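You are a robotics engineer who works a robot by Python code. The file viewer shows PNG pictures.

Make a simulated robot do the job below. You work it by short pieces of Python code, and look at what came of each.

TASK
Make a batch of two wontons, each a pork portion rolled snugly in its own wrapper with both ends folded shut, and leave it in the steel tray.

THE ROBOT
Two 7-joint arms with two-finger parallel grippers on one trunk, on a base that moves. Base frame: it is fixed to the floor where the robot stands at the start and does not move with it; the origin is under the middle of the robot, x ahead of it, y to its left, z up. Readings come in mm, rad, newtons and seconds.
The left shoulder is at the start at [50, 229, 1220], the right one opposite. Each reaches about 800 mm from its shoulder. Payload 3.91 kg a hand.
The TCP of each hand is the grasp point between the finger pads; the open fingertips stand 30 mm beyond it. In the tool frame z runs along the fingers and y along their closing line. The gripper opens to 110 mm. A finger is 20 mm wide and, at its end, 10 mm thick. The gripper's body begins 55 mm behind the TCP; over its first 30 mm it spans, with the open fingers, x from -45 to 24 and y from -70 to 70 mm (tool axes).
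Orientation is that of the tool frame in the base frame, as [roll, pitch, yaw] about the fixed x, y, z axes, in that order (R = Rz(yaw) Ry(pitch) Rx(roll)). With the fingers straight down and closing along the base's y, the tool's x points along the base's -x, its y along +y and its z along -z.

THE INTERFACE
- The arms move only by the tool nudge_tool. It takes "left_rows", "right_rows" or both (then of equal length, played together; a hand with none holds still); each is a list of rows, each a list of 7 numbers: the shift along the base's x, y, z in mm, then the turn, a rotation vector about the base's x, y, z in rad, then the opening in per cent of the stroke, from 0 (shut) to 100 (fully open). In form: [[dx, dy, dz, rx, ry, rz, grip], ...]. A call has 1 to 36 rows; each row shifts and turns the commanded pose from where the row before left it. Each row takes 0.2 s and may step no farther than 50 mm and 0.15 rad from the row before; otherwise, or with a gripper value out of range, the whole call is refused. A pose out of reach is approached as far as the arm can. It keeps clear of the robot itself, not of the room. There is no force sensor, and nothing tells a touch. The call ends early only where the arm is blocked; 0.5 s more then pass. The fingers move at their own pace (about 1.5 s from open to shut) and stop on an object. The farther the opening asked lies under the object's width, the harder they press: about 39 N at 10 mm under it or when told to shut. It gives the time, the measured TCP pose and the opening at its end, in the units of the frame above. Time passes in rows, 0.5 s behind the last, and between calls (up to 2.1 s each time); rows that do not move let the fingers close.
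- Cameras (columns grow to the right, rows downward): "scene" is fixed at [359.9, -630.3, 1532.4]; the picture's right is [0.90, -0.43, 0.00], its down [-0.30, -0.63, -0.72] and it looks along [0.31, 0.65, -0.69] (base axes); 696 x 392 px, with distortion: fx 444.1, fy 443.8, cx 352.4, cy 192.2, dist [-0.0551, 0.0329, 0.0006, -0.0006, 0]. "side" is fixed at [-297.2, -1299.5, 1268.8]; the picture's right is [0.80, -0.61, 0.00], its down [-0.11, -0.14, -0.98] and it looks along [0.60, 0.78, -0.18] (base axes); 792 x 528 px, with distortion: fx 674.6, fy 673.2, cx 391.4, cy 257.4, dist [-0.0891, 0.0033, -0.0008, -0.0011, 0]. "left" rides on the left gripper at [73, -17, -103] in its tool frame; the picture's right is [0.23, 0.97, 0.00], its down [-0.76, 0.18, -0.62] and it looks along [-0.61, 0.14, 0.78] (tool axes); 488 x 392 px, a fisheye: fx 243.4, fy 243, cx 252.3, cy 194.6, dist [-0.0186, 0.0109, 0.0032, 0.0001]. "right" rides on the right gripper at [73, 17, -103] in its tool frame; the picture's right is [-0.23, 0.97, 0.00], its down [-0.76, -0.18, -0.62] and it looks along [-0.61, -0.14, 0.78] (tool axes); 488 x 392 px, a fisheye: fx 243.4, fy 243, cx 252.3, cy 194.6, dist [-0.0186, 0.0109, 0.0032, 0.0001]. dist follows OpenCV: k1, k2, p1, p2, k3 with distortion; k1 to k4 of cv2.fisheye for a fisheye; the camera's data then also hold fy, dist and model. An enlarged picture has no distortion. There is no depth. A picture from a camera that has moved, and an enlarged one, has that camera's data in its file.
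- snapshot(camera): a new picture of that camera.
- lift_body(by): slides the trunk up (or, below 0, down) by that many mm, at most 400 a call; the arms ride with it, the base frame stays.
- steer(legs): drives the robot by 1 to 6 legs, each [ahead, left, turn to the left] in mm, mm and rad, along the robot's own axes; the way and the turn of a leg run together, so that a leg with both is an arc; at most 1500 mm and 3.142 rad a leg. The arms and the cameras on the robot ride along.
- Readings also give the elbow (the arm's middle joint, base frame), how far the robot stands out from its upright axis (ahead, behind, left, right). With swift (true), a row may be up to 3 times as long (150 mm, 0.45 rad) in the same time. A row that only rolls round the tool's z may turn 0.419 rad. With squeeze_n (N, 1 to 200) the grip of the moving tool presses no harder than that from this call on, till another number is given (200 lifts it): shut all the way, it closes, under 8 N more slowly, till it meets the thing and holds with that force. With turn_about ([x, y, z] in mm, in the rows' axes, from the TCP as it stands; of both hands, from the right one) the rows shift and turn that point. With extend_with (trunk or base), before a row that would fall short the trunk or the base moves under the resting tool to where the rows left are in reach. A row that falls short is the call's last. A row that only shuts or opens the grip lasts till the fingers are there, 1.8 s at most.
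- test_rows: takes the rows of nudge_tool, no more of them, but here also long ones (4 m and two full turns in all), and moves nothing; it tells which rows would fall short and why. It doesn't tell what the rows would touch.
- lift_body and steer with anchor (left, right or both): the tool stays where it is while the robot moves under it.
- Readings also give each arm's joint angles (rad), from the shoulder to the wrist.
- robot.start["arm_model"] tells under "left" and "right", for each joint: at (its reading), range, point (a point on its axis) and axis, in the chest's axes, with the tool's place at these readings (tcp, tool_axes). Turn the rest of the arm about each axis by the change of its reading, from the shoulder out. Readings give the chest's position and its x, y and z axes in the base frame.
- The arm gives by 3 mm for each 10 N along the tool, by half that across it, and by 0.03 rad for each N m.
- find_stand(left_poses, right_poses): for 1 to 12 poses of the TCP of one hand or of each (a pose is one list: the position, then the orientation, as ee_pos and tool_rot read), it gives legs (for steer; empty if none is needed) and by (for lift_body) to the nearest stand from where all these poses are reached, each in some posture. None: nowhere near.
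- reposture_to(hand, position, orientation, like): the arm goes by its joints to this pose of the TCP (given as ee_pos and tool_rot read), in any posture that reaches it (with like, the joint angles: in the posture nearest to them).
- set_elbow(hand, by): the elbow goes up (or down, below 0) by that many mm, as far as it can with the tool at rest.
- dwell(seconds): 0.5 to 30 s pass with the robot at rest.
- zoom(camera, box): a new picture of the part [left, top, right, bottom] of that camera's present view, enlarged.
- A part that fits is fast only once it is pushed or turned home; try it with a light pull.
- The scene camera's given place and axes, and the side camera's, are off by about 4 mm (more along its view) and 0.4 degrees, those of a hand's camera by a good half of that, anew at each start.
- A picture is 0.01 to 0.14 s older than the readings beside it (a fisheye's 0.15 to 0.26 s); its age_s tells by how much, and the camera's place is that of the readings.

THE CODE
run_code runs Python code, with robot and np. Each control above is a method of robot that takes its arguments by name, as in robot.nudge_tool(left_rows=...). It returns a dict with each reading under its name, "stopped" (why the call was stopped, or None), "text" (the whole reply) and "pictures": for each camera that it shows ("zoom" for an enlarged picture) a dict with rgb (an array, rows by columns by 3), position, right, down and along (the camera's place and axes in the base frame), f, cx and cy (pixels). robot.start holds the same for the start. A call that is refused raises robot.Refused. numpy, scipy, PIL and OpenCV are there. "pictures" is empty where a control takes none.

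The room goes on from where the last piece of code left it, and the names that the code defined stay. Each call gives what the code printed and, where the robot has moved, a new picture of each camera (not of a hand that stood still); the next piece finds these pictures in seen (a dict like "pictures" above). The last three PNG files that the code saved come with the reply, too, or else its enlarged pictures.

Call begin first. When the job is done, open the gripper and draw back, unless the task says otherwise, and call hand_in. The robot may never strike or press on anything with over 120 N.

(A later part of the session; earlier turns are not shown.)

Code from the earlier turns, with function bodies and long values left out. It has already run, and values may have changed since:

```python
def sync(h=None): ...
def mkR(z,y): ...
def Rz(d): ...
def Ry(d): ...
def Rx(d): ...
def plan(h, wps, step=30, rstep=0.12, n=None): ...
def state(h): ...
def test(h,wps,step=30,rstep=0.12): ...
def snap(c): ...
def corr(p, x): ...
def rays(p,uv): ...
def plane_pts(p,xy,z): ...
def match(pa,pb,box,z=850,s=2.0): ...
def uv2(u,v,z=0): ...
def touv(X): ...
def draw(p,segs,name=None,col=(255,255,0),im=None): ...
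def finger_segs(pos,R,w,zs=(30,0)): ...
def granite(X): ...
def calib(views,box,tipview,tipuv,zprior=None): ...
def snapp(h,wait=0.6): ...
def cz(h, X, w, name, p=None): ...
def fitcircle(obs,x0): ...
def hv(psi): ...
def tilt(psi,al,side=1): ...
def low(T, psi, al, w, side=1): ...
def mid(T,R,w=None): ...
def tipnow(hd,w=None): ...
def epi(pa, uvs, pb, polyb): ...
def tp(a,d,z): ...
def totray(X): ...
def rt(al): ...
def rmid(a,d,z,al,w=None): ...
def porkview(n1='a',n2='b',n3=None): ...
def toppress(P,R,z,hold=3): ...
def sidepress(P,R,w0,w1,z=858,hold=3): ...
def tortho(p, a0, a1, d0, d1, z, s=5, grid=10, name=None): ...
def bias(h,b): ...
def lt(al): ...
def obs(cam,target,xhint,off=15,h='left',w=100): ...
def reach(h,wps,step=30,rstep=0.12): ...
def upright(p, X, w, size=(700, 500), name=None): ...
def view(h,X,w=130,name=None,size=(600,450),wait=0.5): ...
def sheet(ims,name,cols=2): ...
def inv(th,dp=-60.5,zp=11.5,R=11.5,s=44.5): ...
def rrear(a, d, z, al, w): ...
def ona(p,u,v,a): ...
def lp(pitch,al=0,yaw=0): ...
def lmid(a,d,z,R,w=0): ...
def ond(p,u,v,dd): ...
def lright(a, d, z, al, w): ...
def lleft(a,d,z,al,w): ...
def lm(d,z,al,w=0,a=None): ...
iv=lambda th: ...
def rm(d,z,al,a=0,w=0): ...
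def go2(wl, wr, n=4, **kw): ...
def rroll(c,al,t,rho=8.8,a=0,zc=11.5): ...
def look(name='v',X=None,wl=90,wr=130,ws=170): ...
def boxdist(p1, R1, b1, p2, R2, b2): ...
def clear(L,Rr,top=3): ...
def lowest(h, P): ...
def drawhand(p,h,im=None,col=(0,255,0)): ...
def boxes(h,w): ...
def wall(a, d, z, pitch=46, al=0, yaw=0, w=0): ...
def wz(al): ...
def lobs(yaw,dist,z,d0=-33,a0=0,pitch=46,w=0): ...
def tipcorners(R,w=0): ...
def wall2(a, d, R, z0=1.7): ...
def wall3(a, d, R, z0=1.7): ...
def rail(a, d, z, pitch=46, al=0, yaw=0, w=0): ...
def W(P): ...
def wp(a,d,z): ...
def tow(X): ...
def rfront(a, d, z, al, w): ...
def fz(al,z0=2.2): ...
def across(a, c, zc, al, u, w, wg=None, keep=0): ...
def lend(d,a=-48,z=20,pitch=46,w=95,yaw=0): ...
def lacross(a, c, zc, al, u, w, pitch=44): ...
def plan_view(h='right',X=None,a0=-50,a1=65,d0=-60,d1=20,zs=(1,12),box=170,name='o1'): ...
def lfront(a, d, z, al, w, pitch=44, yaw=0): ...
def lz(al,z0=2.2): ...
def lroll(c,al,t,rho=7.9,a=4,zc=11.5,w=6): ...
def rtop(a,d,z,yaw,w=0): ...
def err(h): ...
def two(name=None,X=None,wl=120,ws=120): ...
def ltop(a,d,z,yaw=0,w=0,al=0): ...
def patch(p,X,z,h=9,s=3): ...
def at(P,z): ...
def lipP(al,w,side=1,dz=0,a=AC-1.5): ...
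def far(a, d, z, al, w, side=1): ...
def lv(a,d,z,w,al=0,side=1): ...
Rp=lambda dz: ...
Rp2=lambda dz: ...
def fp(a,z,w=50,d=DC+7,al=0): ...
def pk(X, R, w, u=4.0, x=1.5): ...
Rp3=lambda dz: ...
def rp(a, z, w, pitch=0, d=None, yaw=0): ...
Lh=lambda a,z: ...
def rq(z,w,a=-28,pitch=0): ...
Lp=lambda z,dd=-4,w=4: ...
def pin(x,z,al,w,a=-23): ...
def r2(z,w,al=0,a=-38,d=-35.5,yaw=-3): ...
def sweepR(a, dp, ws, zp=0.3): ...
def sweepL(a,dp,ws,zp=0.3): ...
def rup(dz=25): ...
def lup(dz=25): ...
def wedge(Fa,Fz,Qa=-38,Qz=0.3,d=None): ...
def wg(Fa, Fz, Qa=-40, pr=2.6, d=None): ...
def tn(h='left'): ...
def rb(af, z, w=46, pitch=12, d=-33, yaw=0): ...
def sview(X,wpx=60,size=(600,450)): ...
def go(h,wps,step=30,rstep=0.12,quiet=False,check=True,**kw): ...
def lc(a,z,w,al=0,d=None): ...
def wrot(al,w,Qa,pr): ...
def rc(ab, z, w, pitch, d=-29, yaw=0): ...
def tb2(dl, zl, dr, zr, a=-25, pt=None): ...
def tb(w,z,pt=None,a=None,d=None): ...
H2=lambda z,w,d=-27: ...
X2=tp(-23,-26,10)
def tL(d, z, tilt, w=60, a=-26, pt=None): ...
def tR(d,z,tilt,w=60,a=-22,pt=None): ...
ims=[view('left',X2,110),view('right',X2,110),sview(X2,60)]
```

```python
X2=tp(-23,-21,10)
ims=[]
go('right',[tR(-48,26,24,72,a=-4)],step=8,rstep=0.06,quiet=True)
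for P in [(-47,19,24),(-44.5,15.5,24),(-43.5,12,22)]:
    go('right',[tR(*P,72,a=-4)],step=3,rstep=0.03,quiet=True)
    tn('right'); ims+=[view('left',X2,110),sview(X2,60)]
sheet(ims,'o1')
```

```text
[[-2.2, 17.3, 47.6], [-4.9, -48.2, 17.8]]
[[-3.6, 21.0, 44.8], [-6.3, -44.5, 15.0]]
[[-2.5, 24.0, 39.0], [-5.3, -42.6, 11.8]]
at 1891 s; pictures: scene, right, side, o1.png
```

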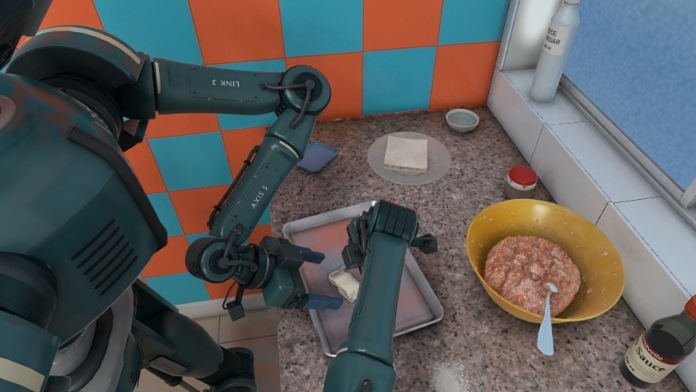

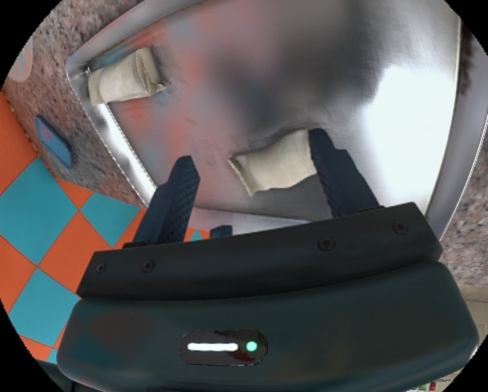

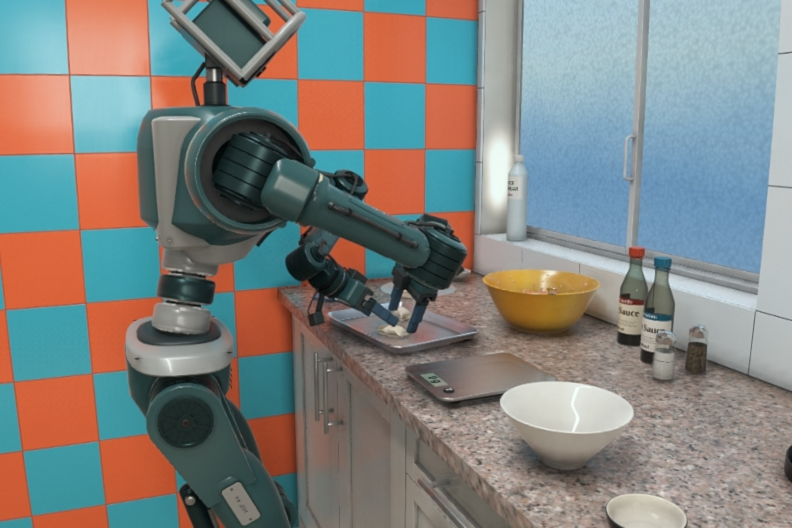

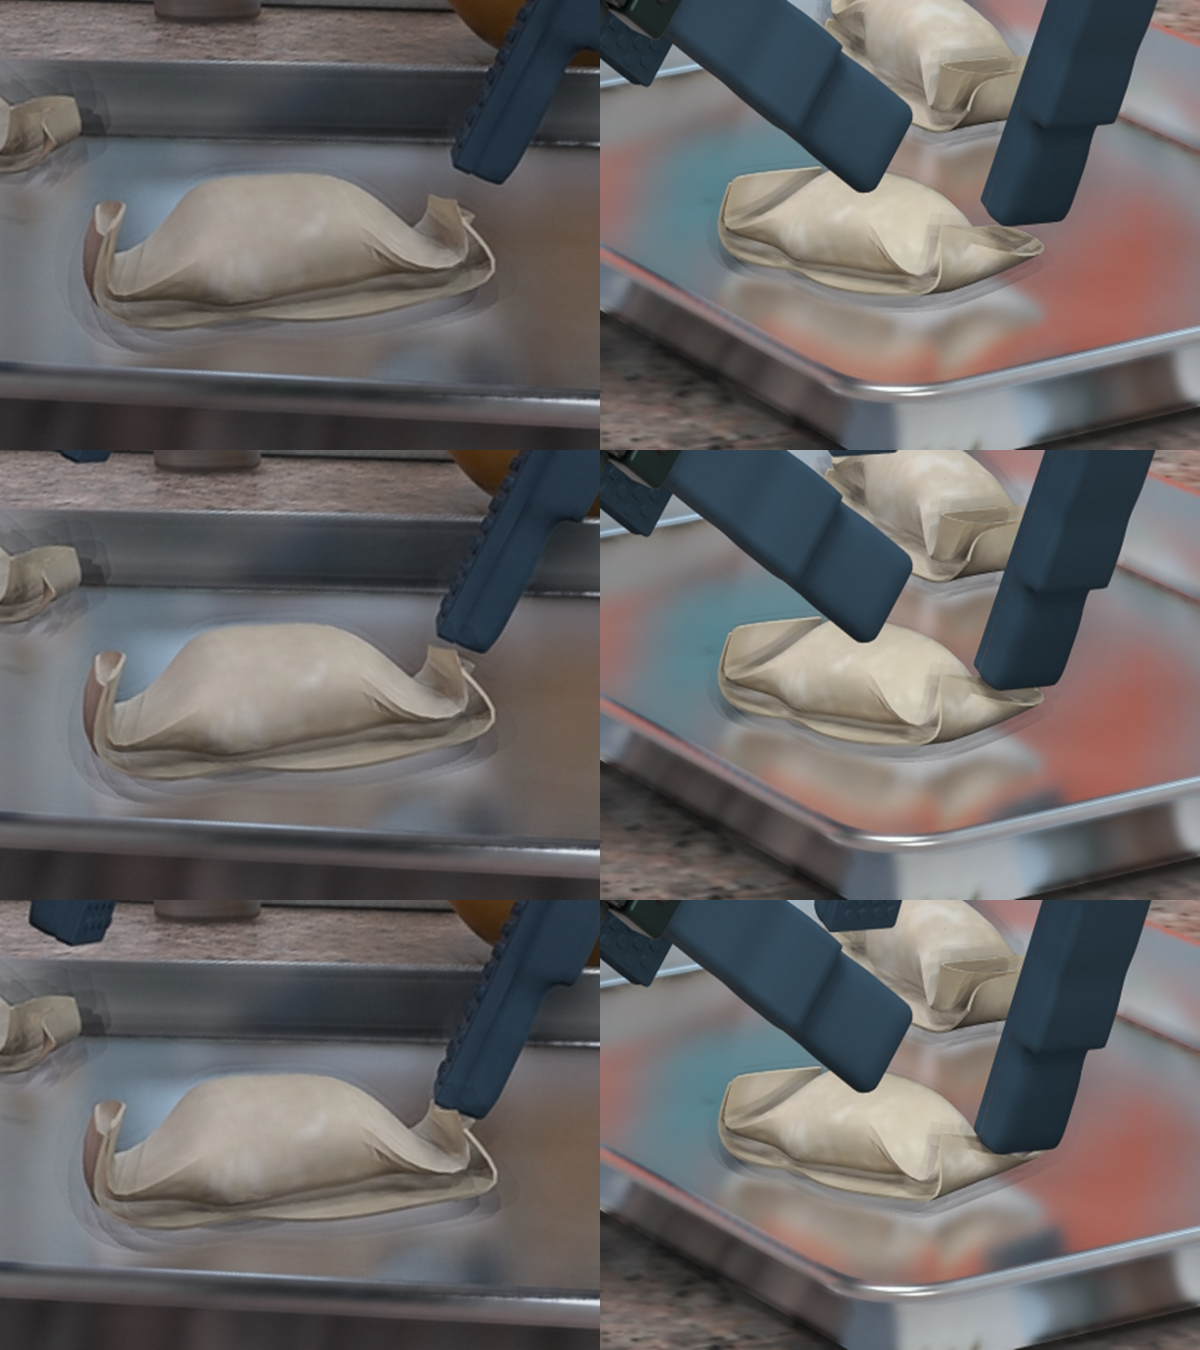

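```python
ims=[]
for P in [(-43,9,20),(-43.5,6.5,15)]:
    go('right',[tR(*P,72,a=-4)],step=3,rstep=0.03,quiet=True)
    tn('right')
ims+=[view('left',X2,110),sview(X2,60)]
go('right',[tR(-43,12,18,72,a=-4),tR(-44,40,0,90,a=-20)],step=5,rstep=0.04,quiet=True)
ims+=[view('left',X2,110),sview(X2,60),view('right',X2,110)]
sheet(ims,'o1')
```

```text
[[-3.3, 22.6, 34.2], [-6.1, -44.9, 9.3]]
[[-3.9, 24.8, 24.7], [-6.0, -44.7, 6.0]]
at 1896 s; pictures: scene, right, side, o1.png
```

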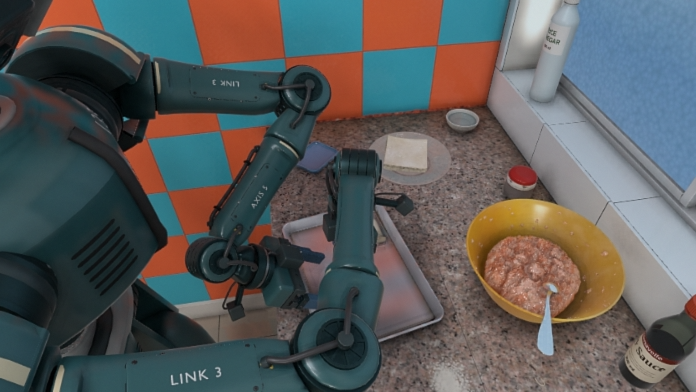

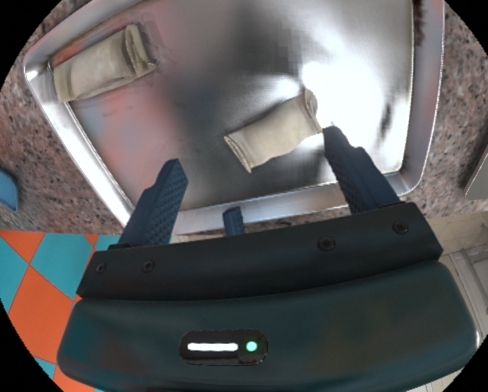

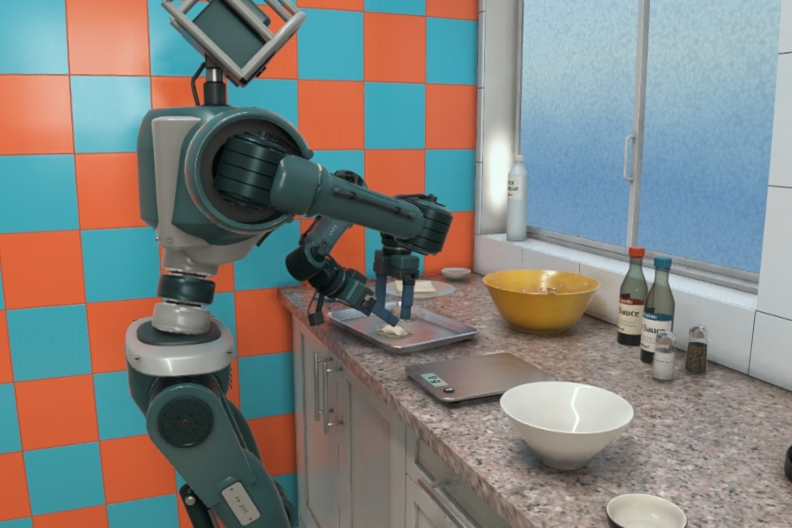

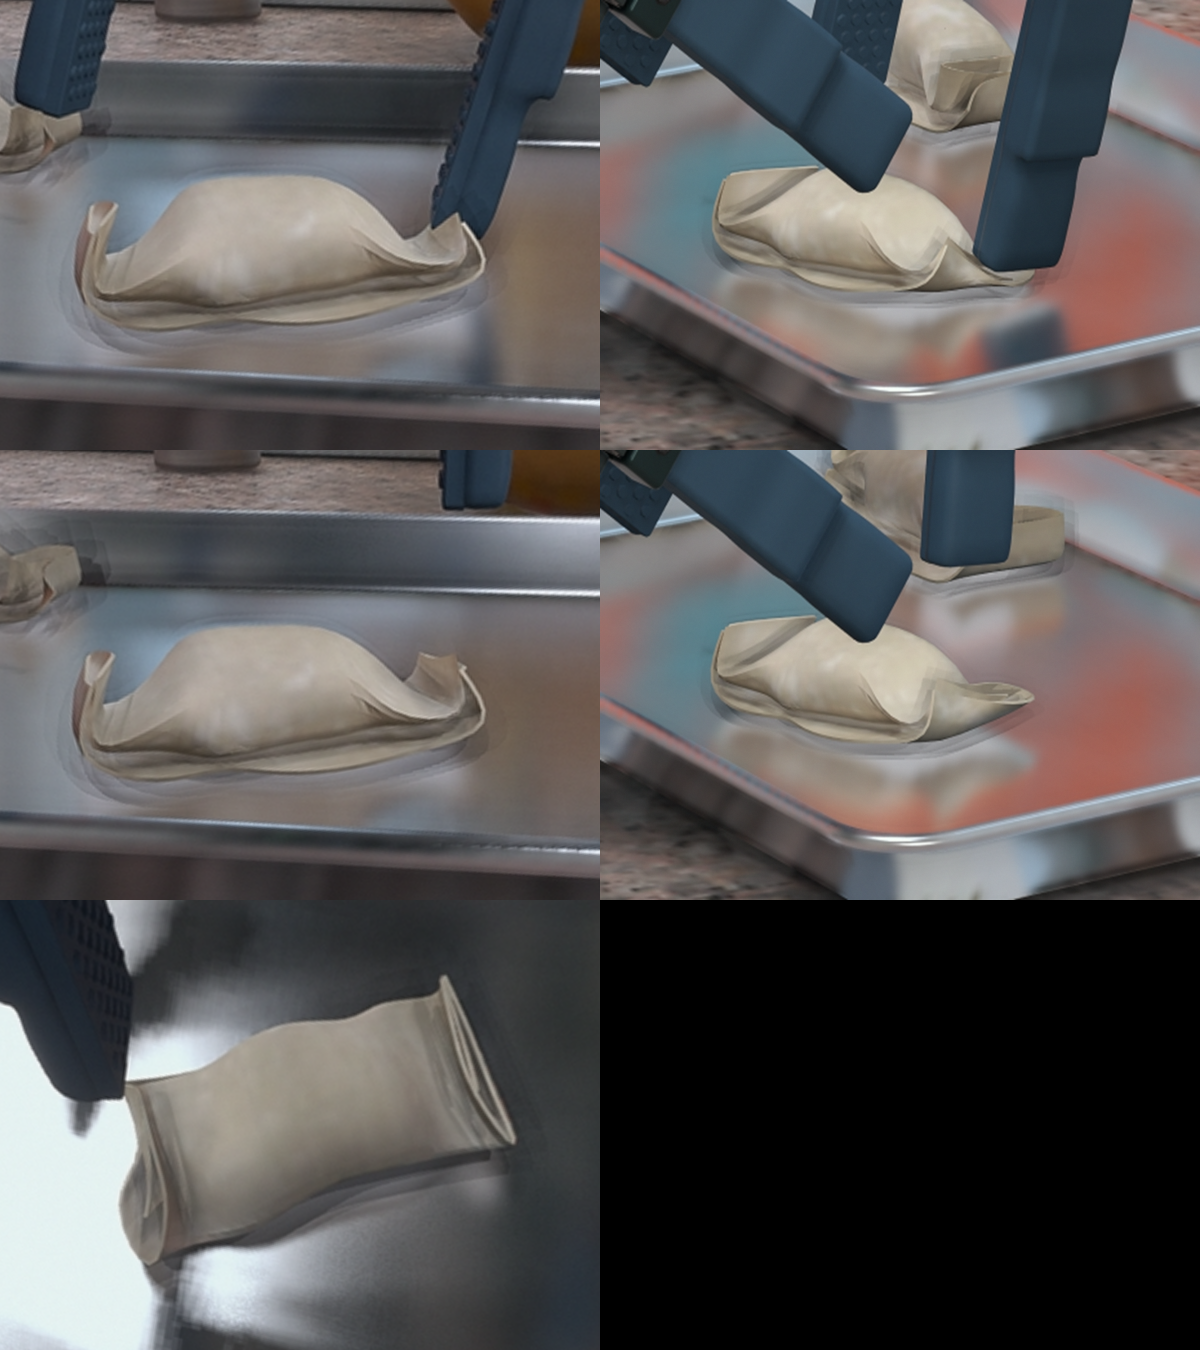

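```python
go('right',[tb2(-10,42,-110,42,a=-20,pt=5)],step=15,quiet=True)
z=plan_view('right',a0=-55,a1=15,d0=-70,d1=25,zs=(3,12),box=170,name='o2')
i1=view('right',tp(-12,-48,8),60)
go('right',[tR(-120,20,25,100,a=-20)],step=15,rstep=0.08,quiet=True)
i2=view('right',tp(-12,-48,8),60)
sheet([i1,i2,sview(tp(-12,-48,8),40),view('left',tp(-12,-48,8),60)],'o1')
```

```text
cam [ 62. -81. 167.]
at 1901 s; pictures: scene, right, side, o2.png, o1.png
```

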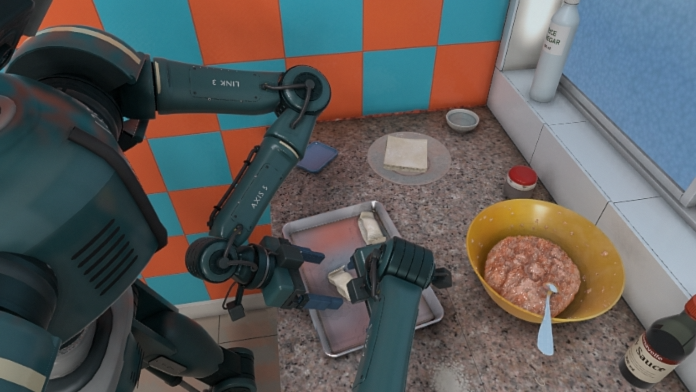

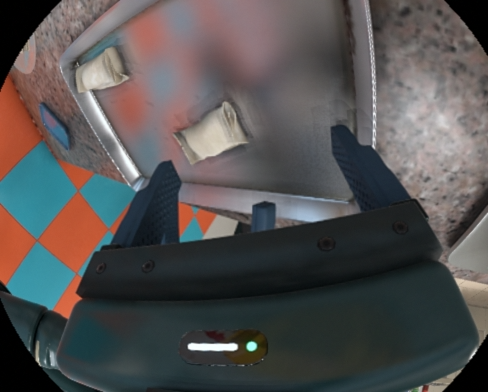

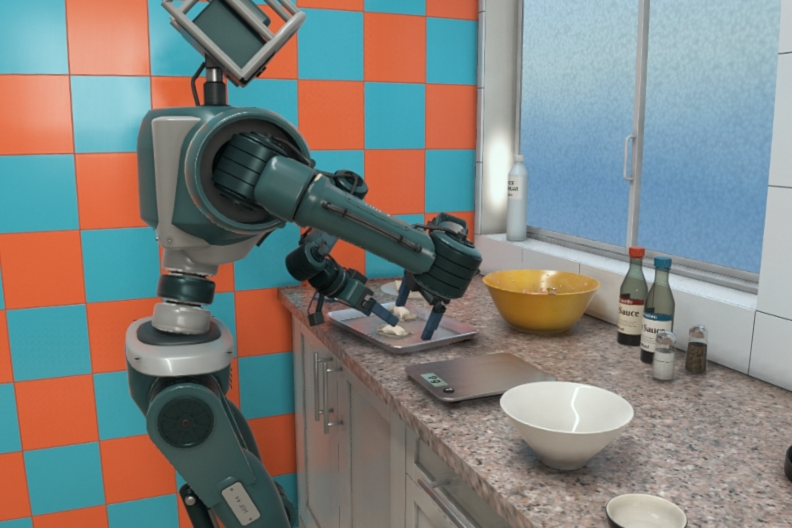

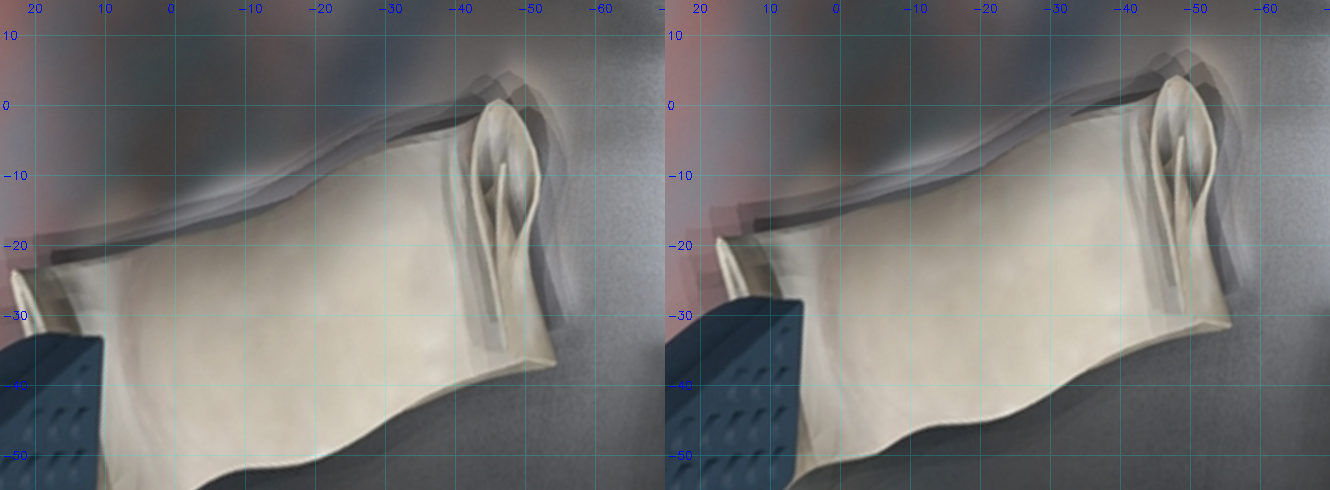

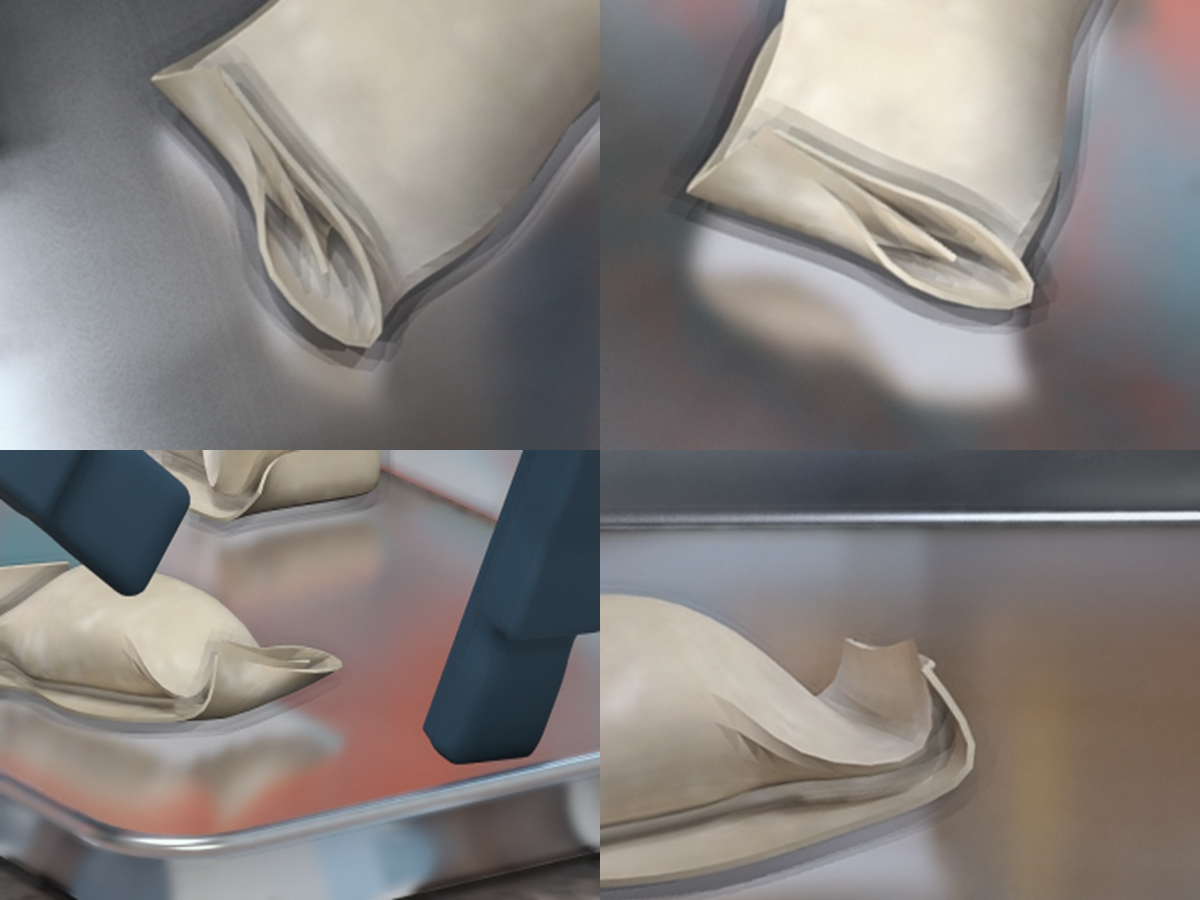

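```python
XR=tp(-12,-48,8)
go('right',[tR(-90,24,28,72,a=-7),tR(-60,12,30,72,a=-7)],step=12,rstep=0.06,quiet=True)
ims=[]
for P in [(-54,11,30),(-50,11,30),(-46,11,30)]:
    go('right',[tR(*P,72,a=-7)],step=2,rstep=0.03,quiet=True)
    tn('right'); ims+=[view('right',XR,60),sview(XR,40)]
sheet(ims,'o1')
```

```text
[[-6.9, 8.0, 46.2], [-10.1, -54.3, 10.3]]
[[-6.2, 12.4, 46.8], [-9.5, -49.9, 10.9]]
[[-6.7, 14.9, 46.7], [-10.0, -47.4, 10.8]]
at 1907 s; pictures: scene, right, side, o1.png
```

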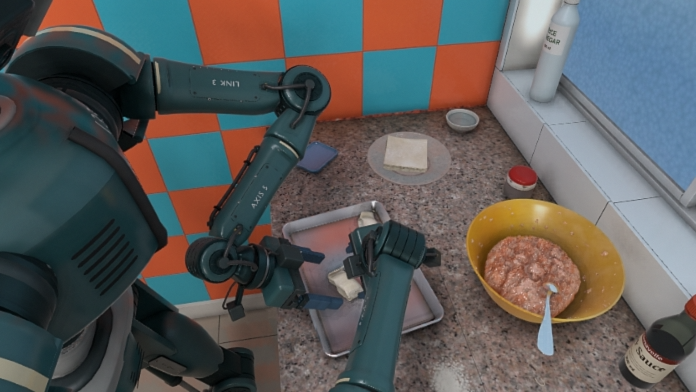

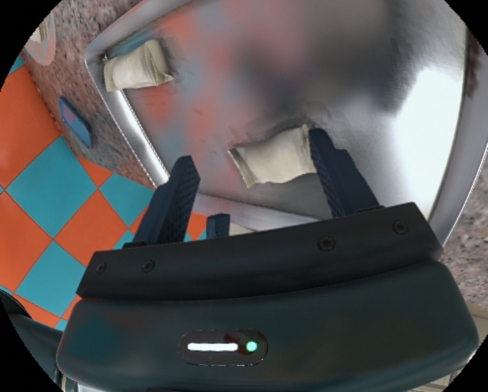

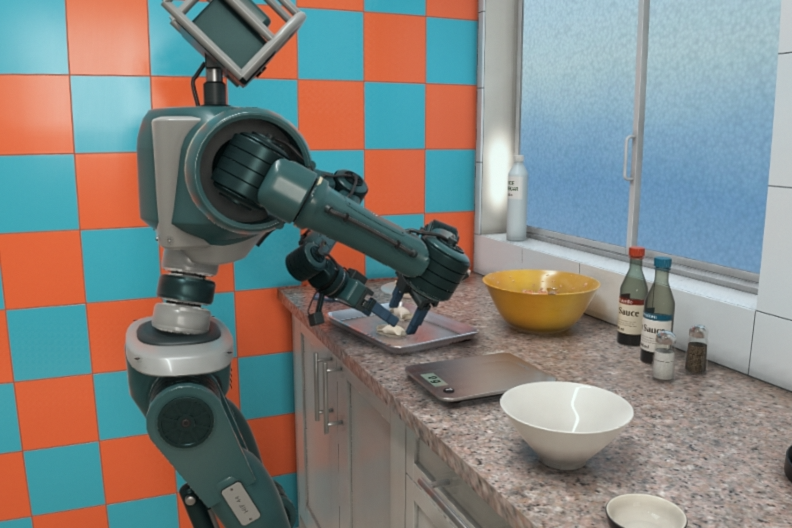

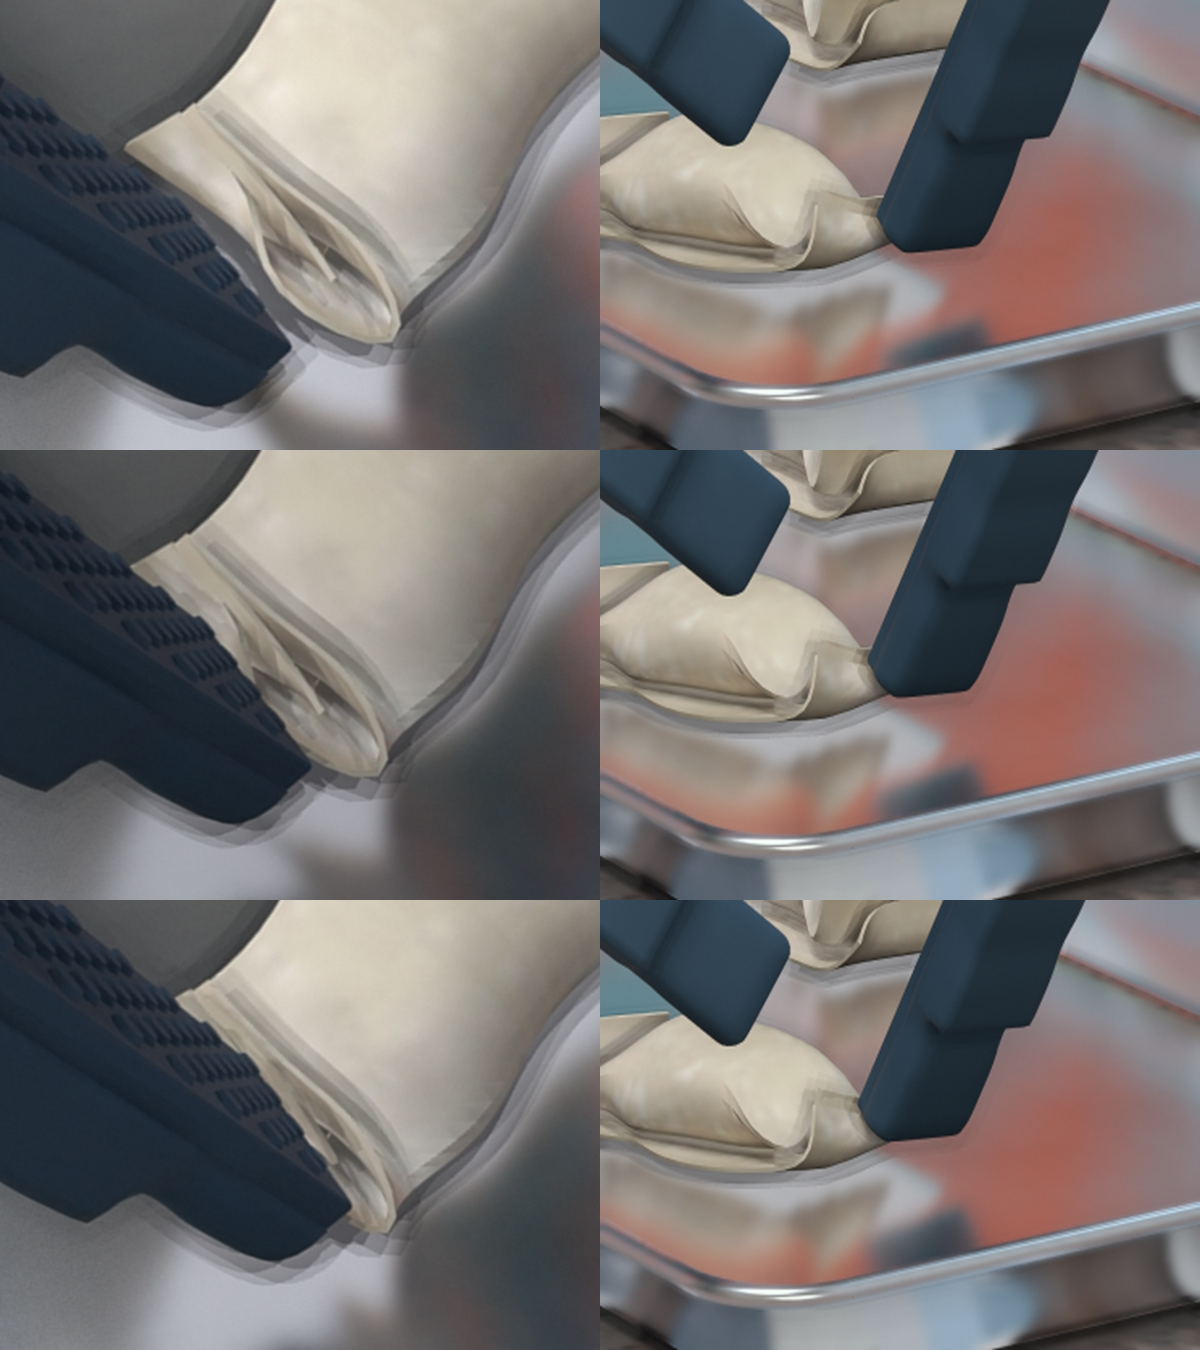

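```python
go('right',[tR(-56,12,30,72,a=-7),tR(-64,30,0,95,a=-5,pt=9)],step=8,rstep=0.08,quiet=True)
Lh=rail(-29,-18,17,54,0,0,2)
for P in [(-58,2,0),(-46,8,5),(-43,9,20),(-43.5,6.5,15)]: print(clear(Lh,tR(*P,w=95,a=-5,pt=9),2))
print(clear(rail(-29,-18,30,54,0,0,2),tR(-64,30,0,95,a=-5,pt=9),2),clear(rail(-70,-22,36,54,0,0,60),tR(-64,30,0,95,a=-5,pt=9),2))
go('left',[rail(-70,-20,36,53,0,0,2)],step=10,quiet=True)
go('left',[rail(-29,-18,28,54,0,0,2),rail(-29,-18,21,54,0,0,2)],step=10)
tn('left')
sheet([view('right',X2,110),sview(X2,60)],'o1')
```

```text
[(25.8, 'fB', 'fA'), (30.8, 'tipB', 'fA')]
[(21.3, 'tipB', 'fA'), (21.6, 'tipB', 'tipA')]
[(21.2, 'tipB', 'tipA'), (22.6, 'tipB', 'fA')]
[(21.6, 'tipB', 'fA'), (22.2, 'tipB', 'tipA')]
[(29.9, 'box', 'box'), (31.2, 'fA', 'fB')] [(46.3, 'tipA', 'fB'), (46.3, 'tipB', 'fA')]
left pos [ 532.3 -202.6  899.3] err [ 3.252 -0.397  0.981] rerr [-0.004 -0.    -0.004] w 0.0 q [ 1.39  0.28 -2.23  2.17  0.3  -1.8   2.38] elb [558.6, 8.6, 1151.3]
[[-20.1, -18.3, 29.7], [-20.1, -18.3, 29.7]]
at 1912 s; pictures: scene, right, left, side, o1.png
```

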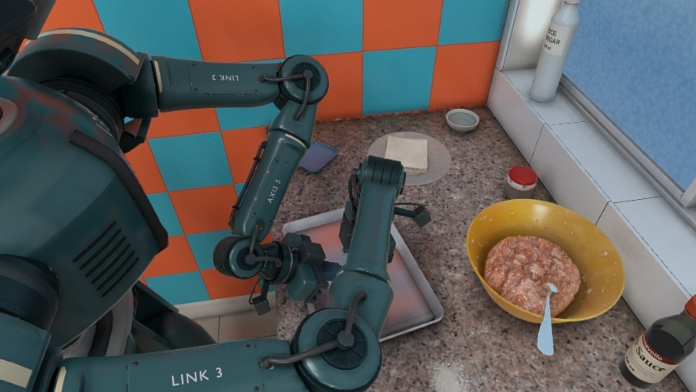

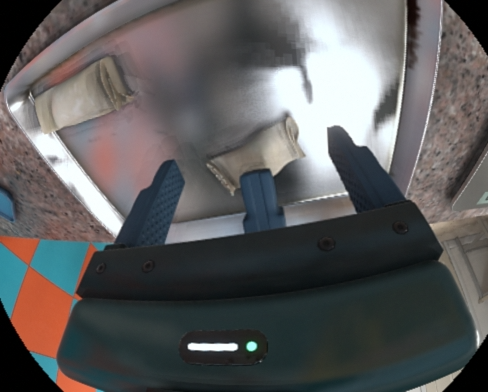

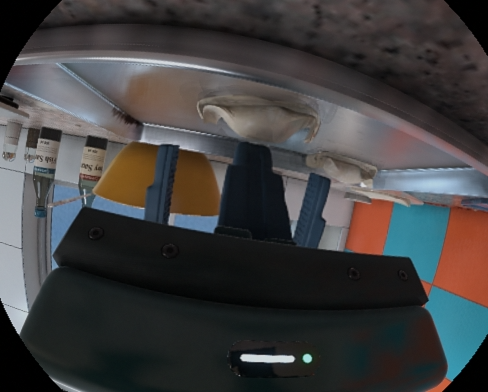

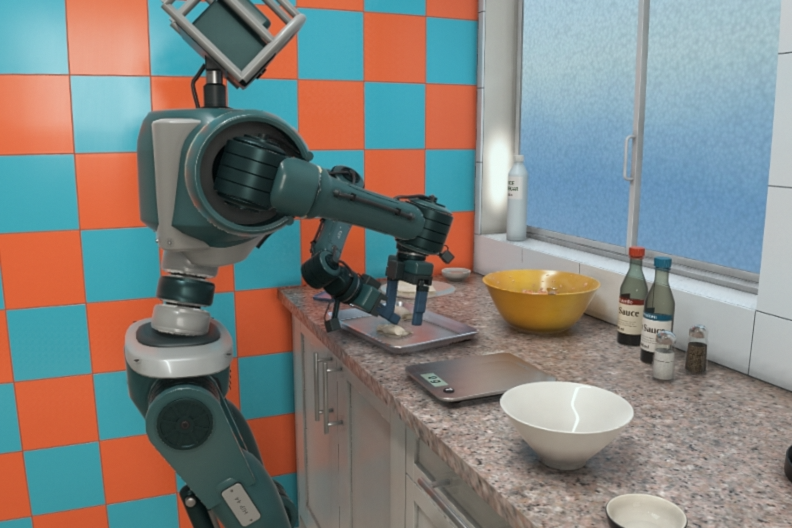

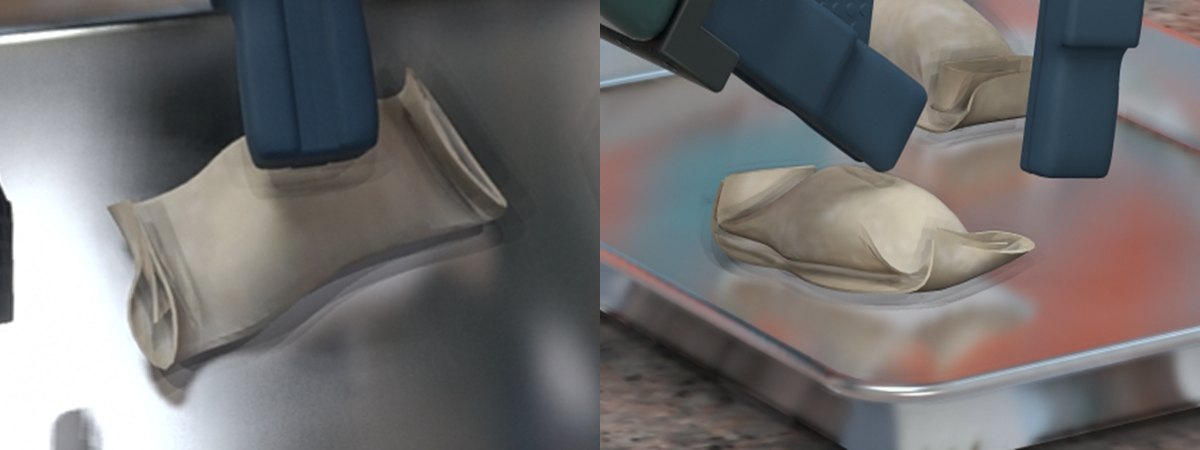

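```python
go('left',[rail(-29.5,-18,16.5,54,0,0,2)],step=3)
PT=3
go('right',[tR(-62,10,0,95,a=-4),tR(-60,2.5,0,95,a=-4)],step=6,rstep=0.06,quiet=True)
ims=[]
for P in [(-54,2.2,0),(-50.5,2.2,0),(-47.5,3,0)]:
    go('right',[tR(*P,95,a=-4)],step=2,rstep=0.03,quiet=True)
    tn('right'); ims+=[view('right',XR,60),view('left',X2,100)]
sheet(ims,'o1')
```

```text
left pos [ 532.  -200.8  893.5] err [ 3.45   1.364 -0.319] rerr [-0.004 -0.    -0.004] w 0.0 q [ 1.38  0.27 -2.25  2.16  0.29 -1.79  2.39] elb [557.1, 4.5, 1152.0]
[[-5.7, 39.9, 2.2], [-6.0, -55.0, 1.9]]
[[-3.7, 43.7, 1.8], [-4.1, -51.2, 1.5]]
[[-6.0, 45.7, 1.9], [-6.3, -49.2, 1.6]]
at 1920 s; pictures: scene, right, left, side, o1.png
```

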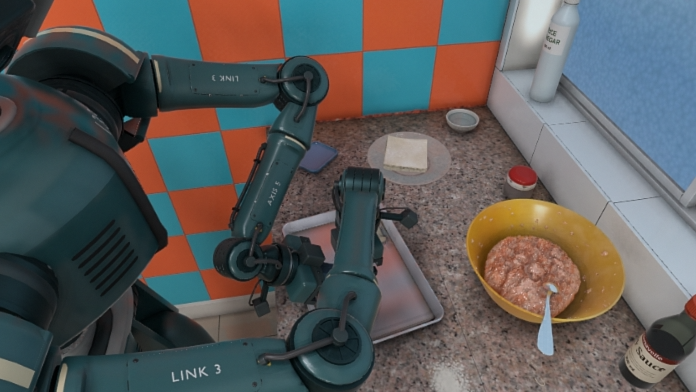

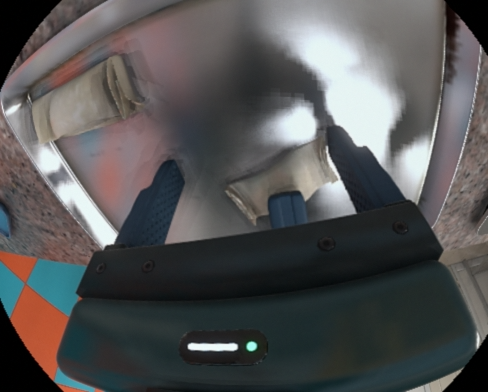

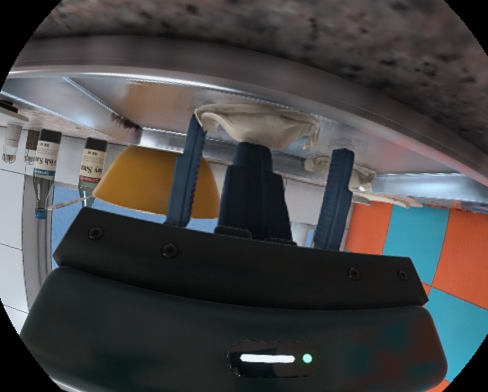

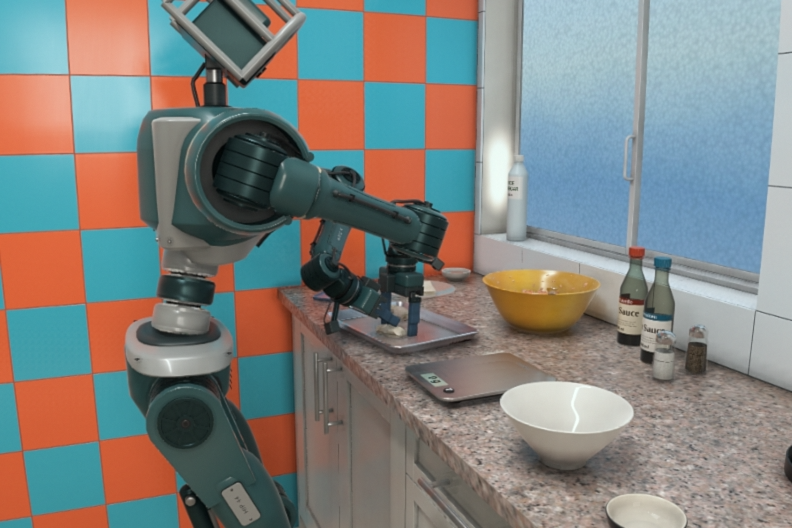

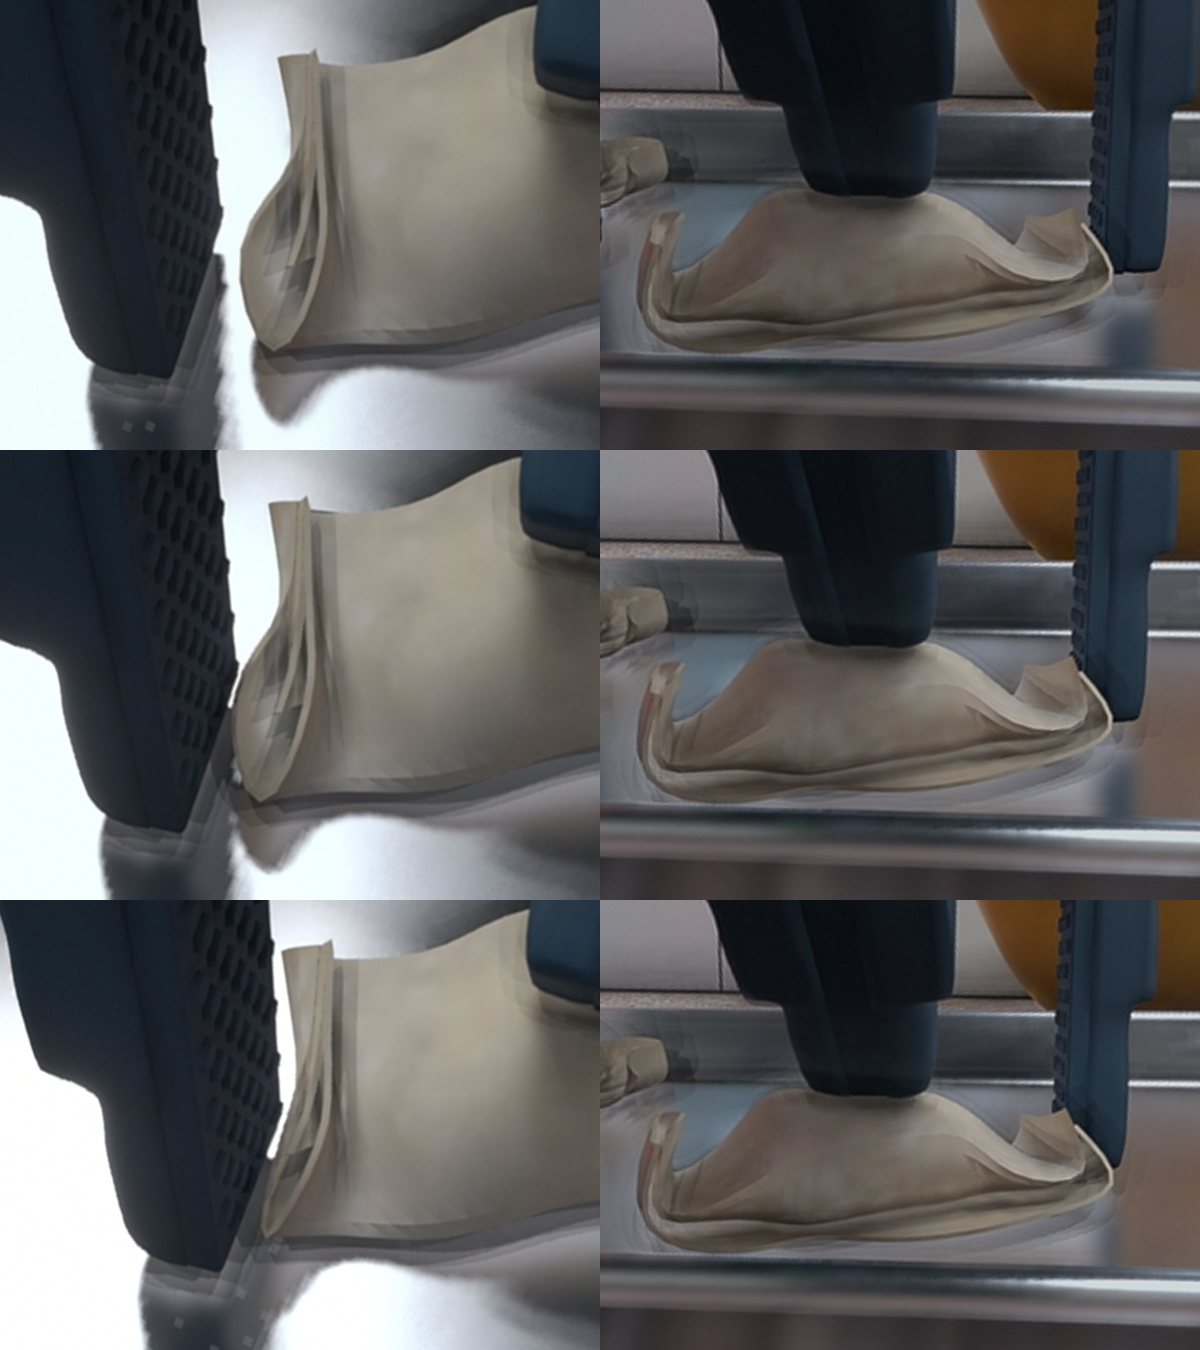

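```python
ims=[]
for P in [(-45,4,0),(-43.5,8,10),(-42,11,22)]:
    go('right',[tR(*P,95,a=-6)],step=2,rstep=0.04,quiet=True)
    tn('right'); ims+=[view('right',XR,60),view('left',X2,100)]
sheet(ims,'o1')
```

```text
[[-6.9, 49.3, 3.6], [-7.2, -45.6, 3.3]]
[[-7.4, 48.7, 23.9], [-8.5, -44.7, 6.9]]
[[-5.1, 45.6, 45.8], [-7.2, -42.3, 10.0]]
at 1927 s; pictures: scene, right, side, o1.png
```

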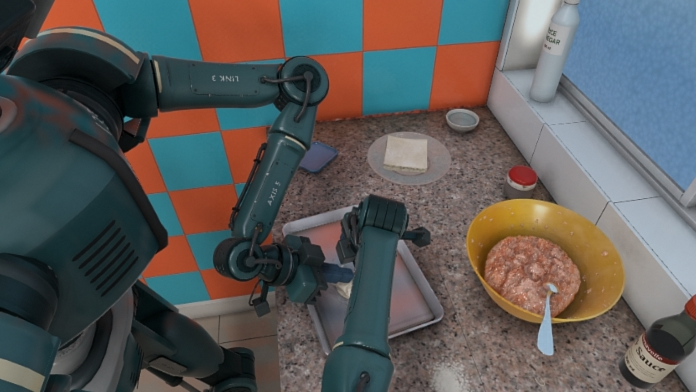

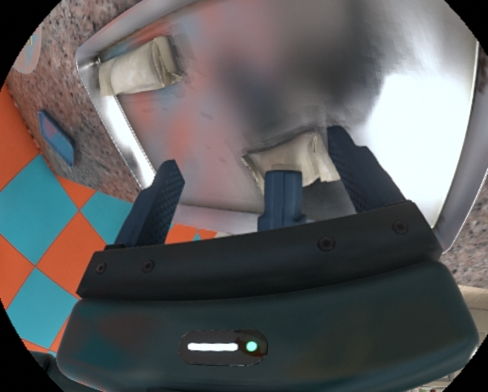

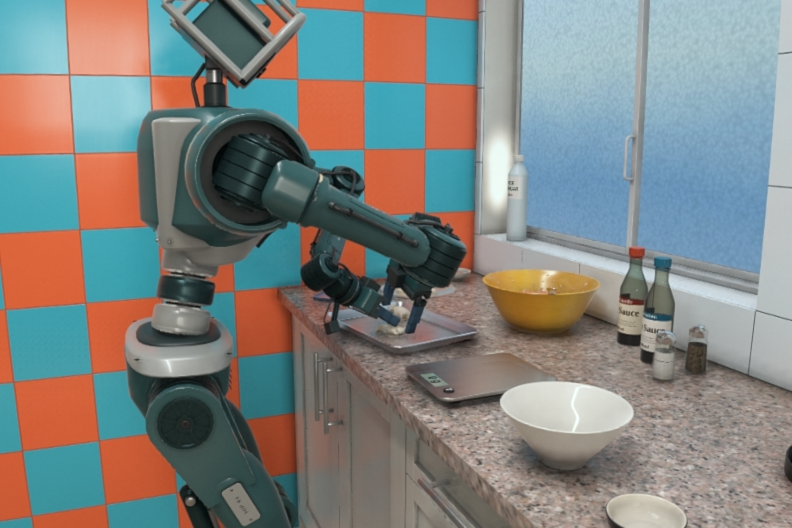

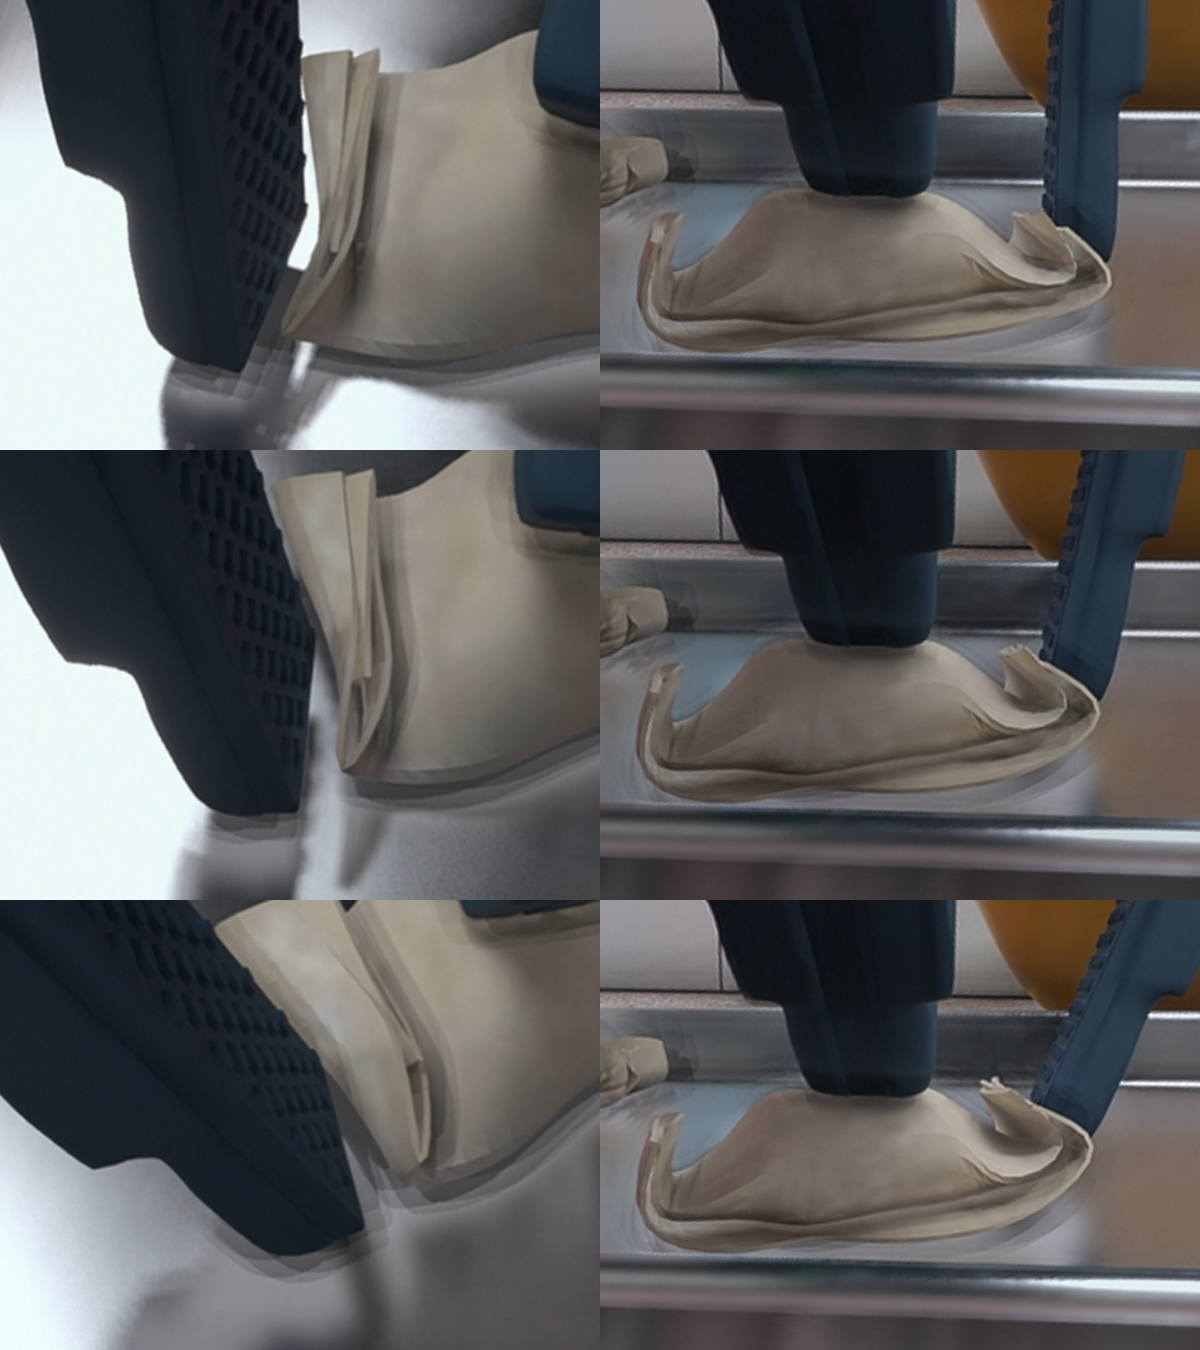

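```python
ims=[]
for P,a in [((-42.5,14,25),-7),((-42,17.5,25),-9)]:
    go('right',[tR(*P,95,a=a)],step=2,rstep=0.04,quiet=True)
    tn('right'); ims+=[view('right',XR,60),view('left',X2,100)]
sheet(ims,'o1')
```

```text
[[-7.4, 42.7, 52.7], [-9.6, -43.2, 12.5]]
[[-8.7, 43.0, 56.6], [-11.0, -42.9, 16.4]]
at 1931 s; pictures: scene, right, side, o1.png
```

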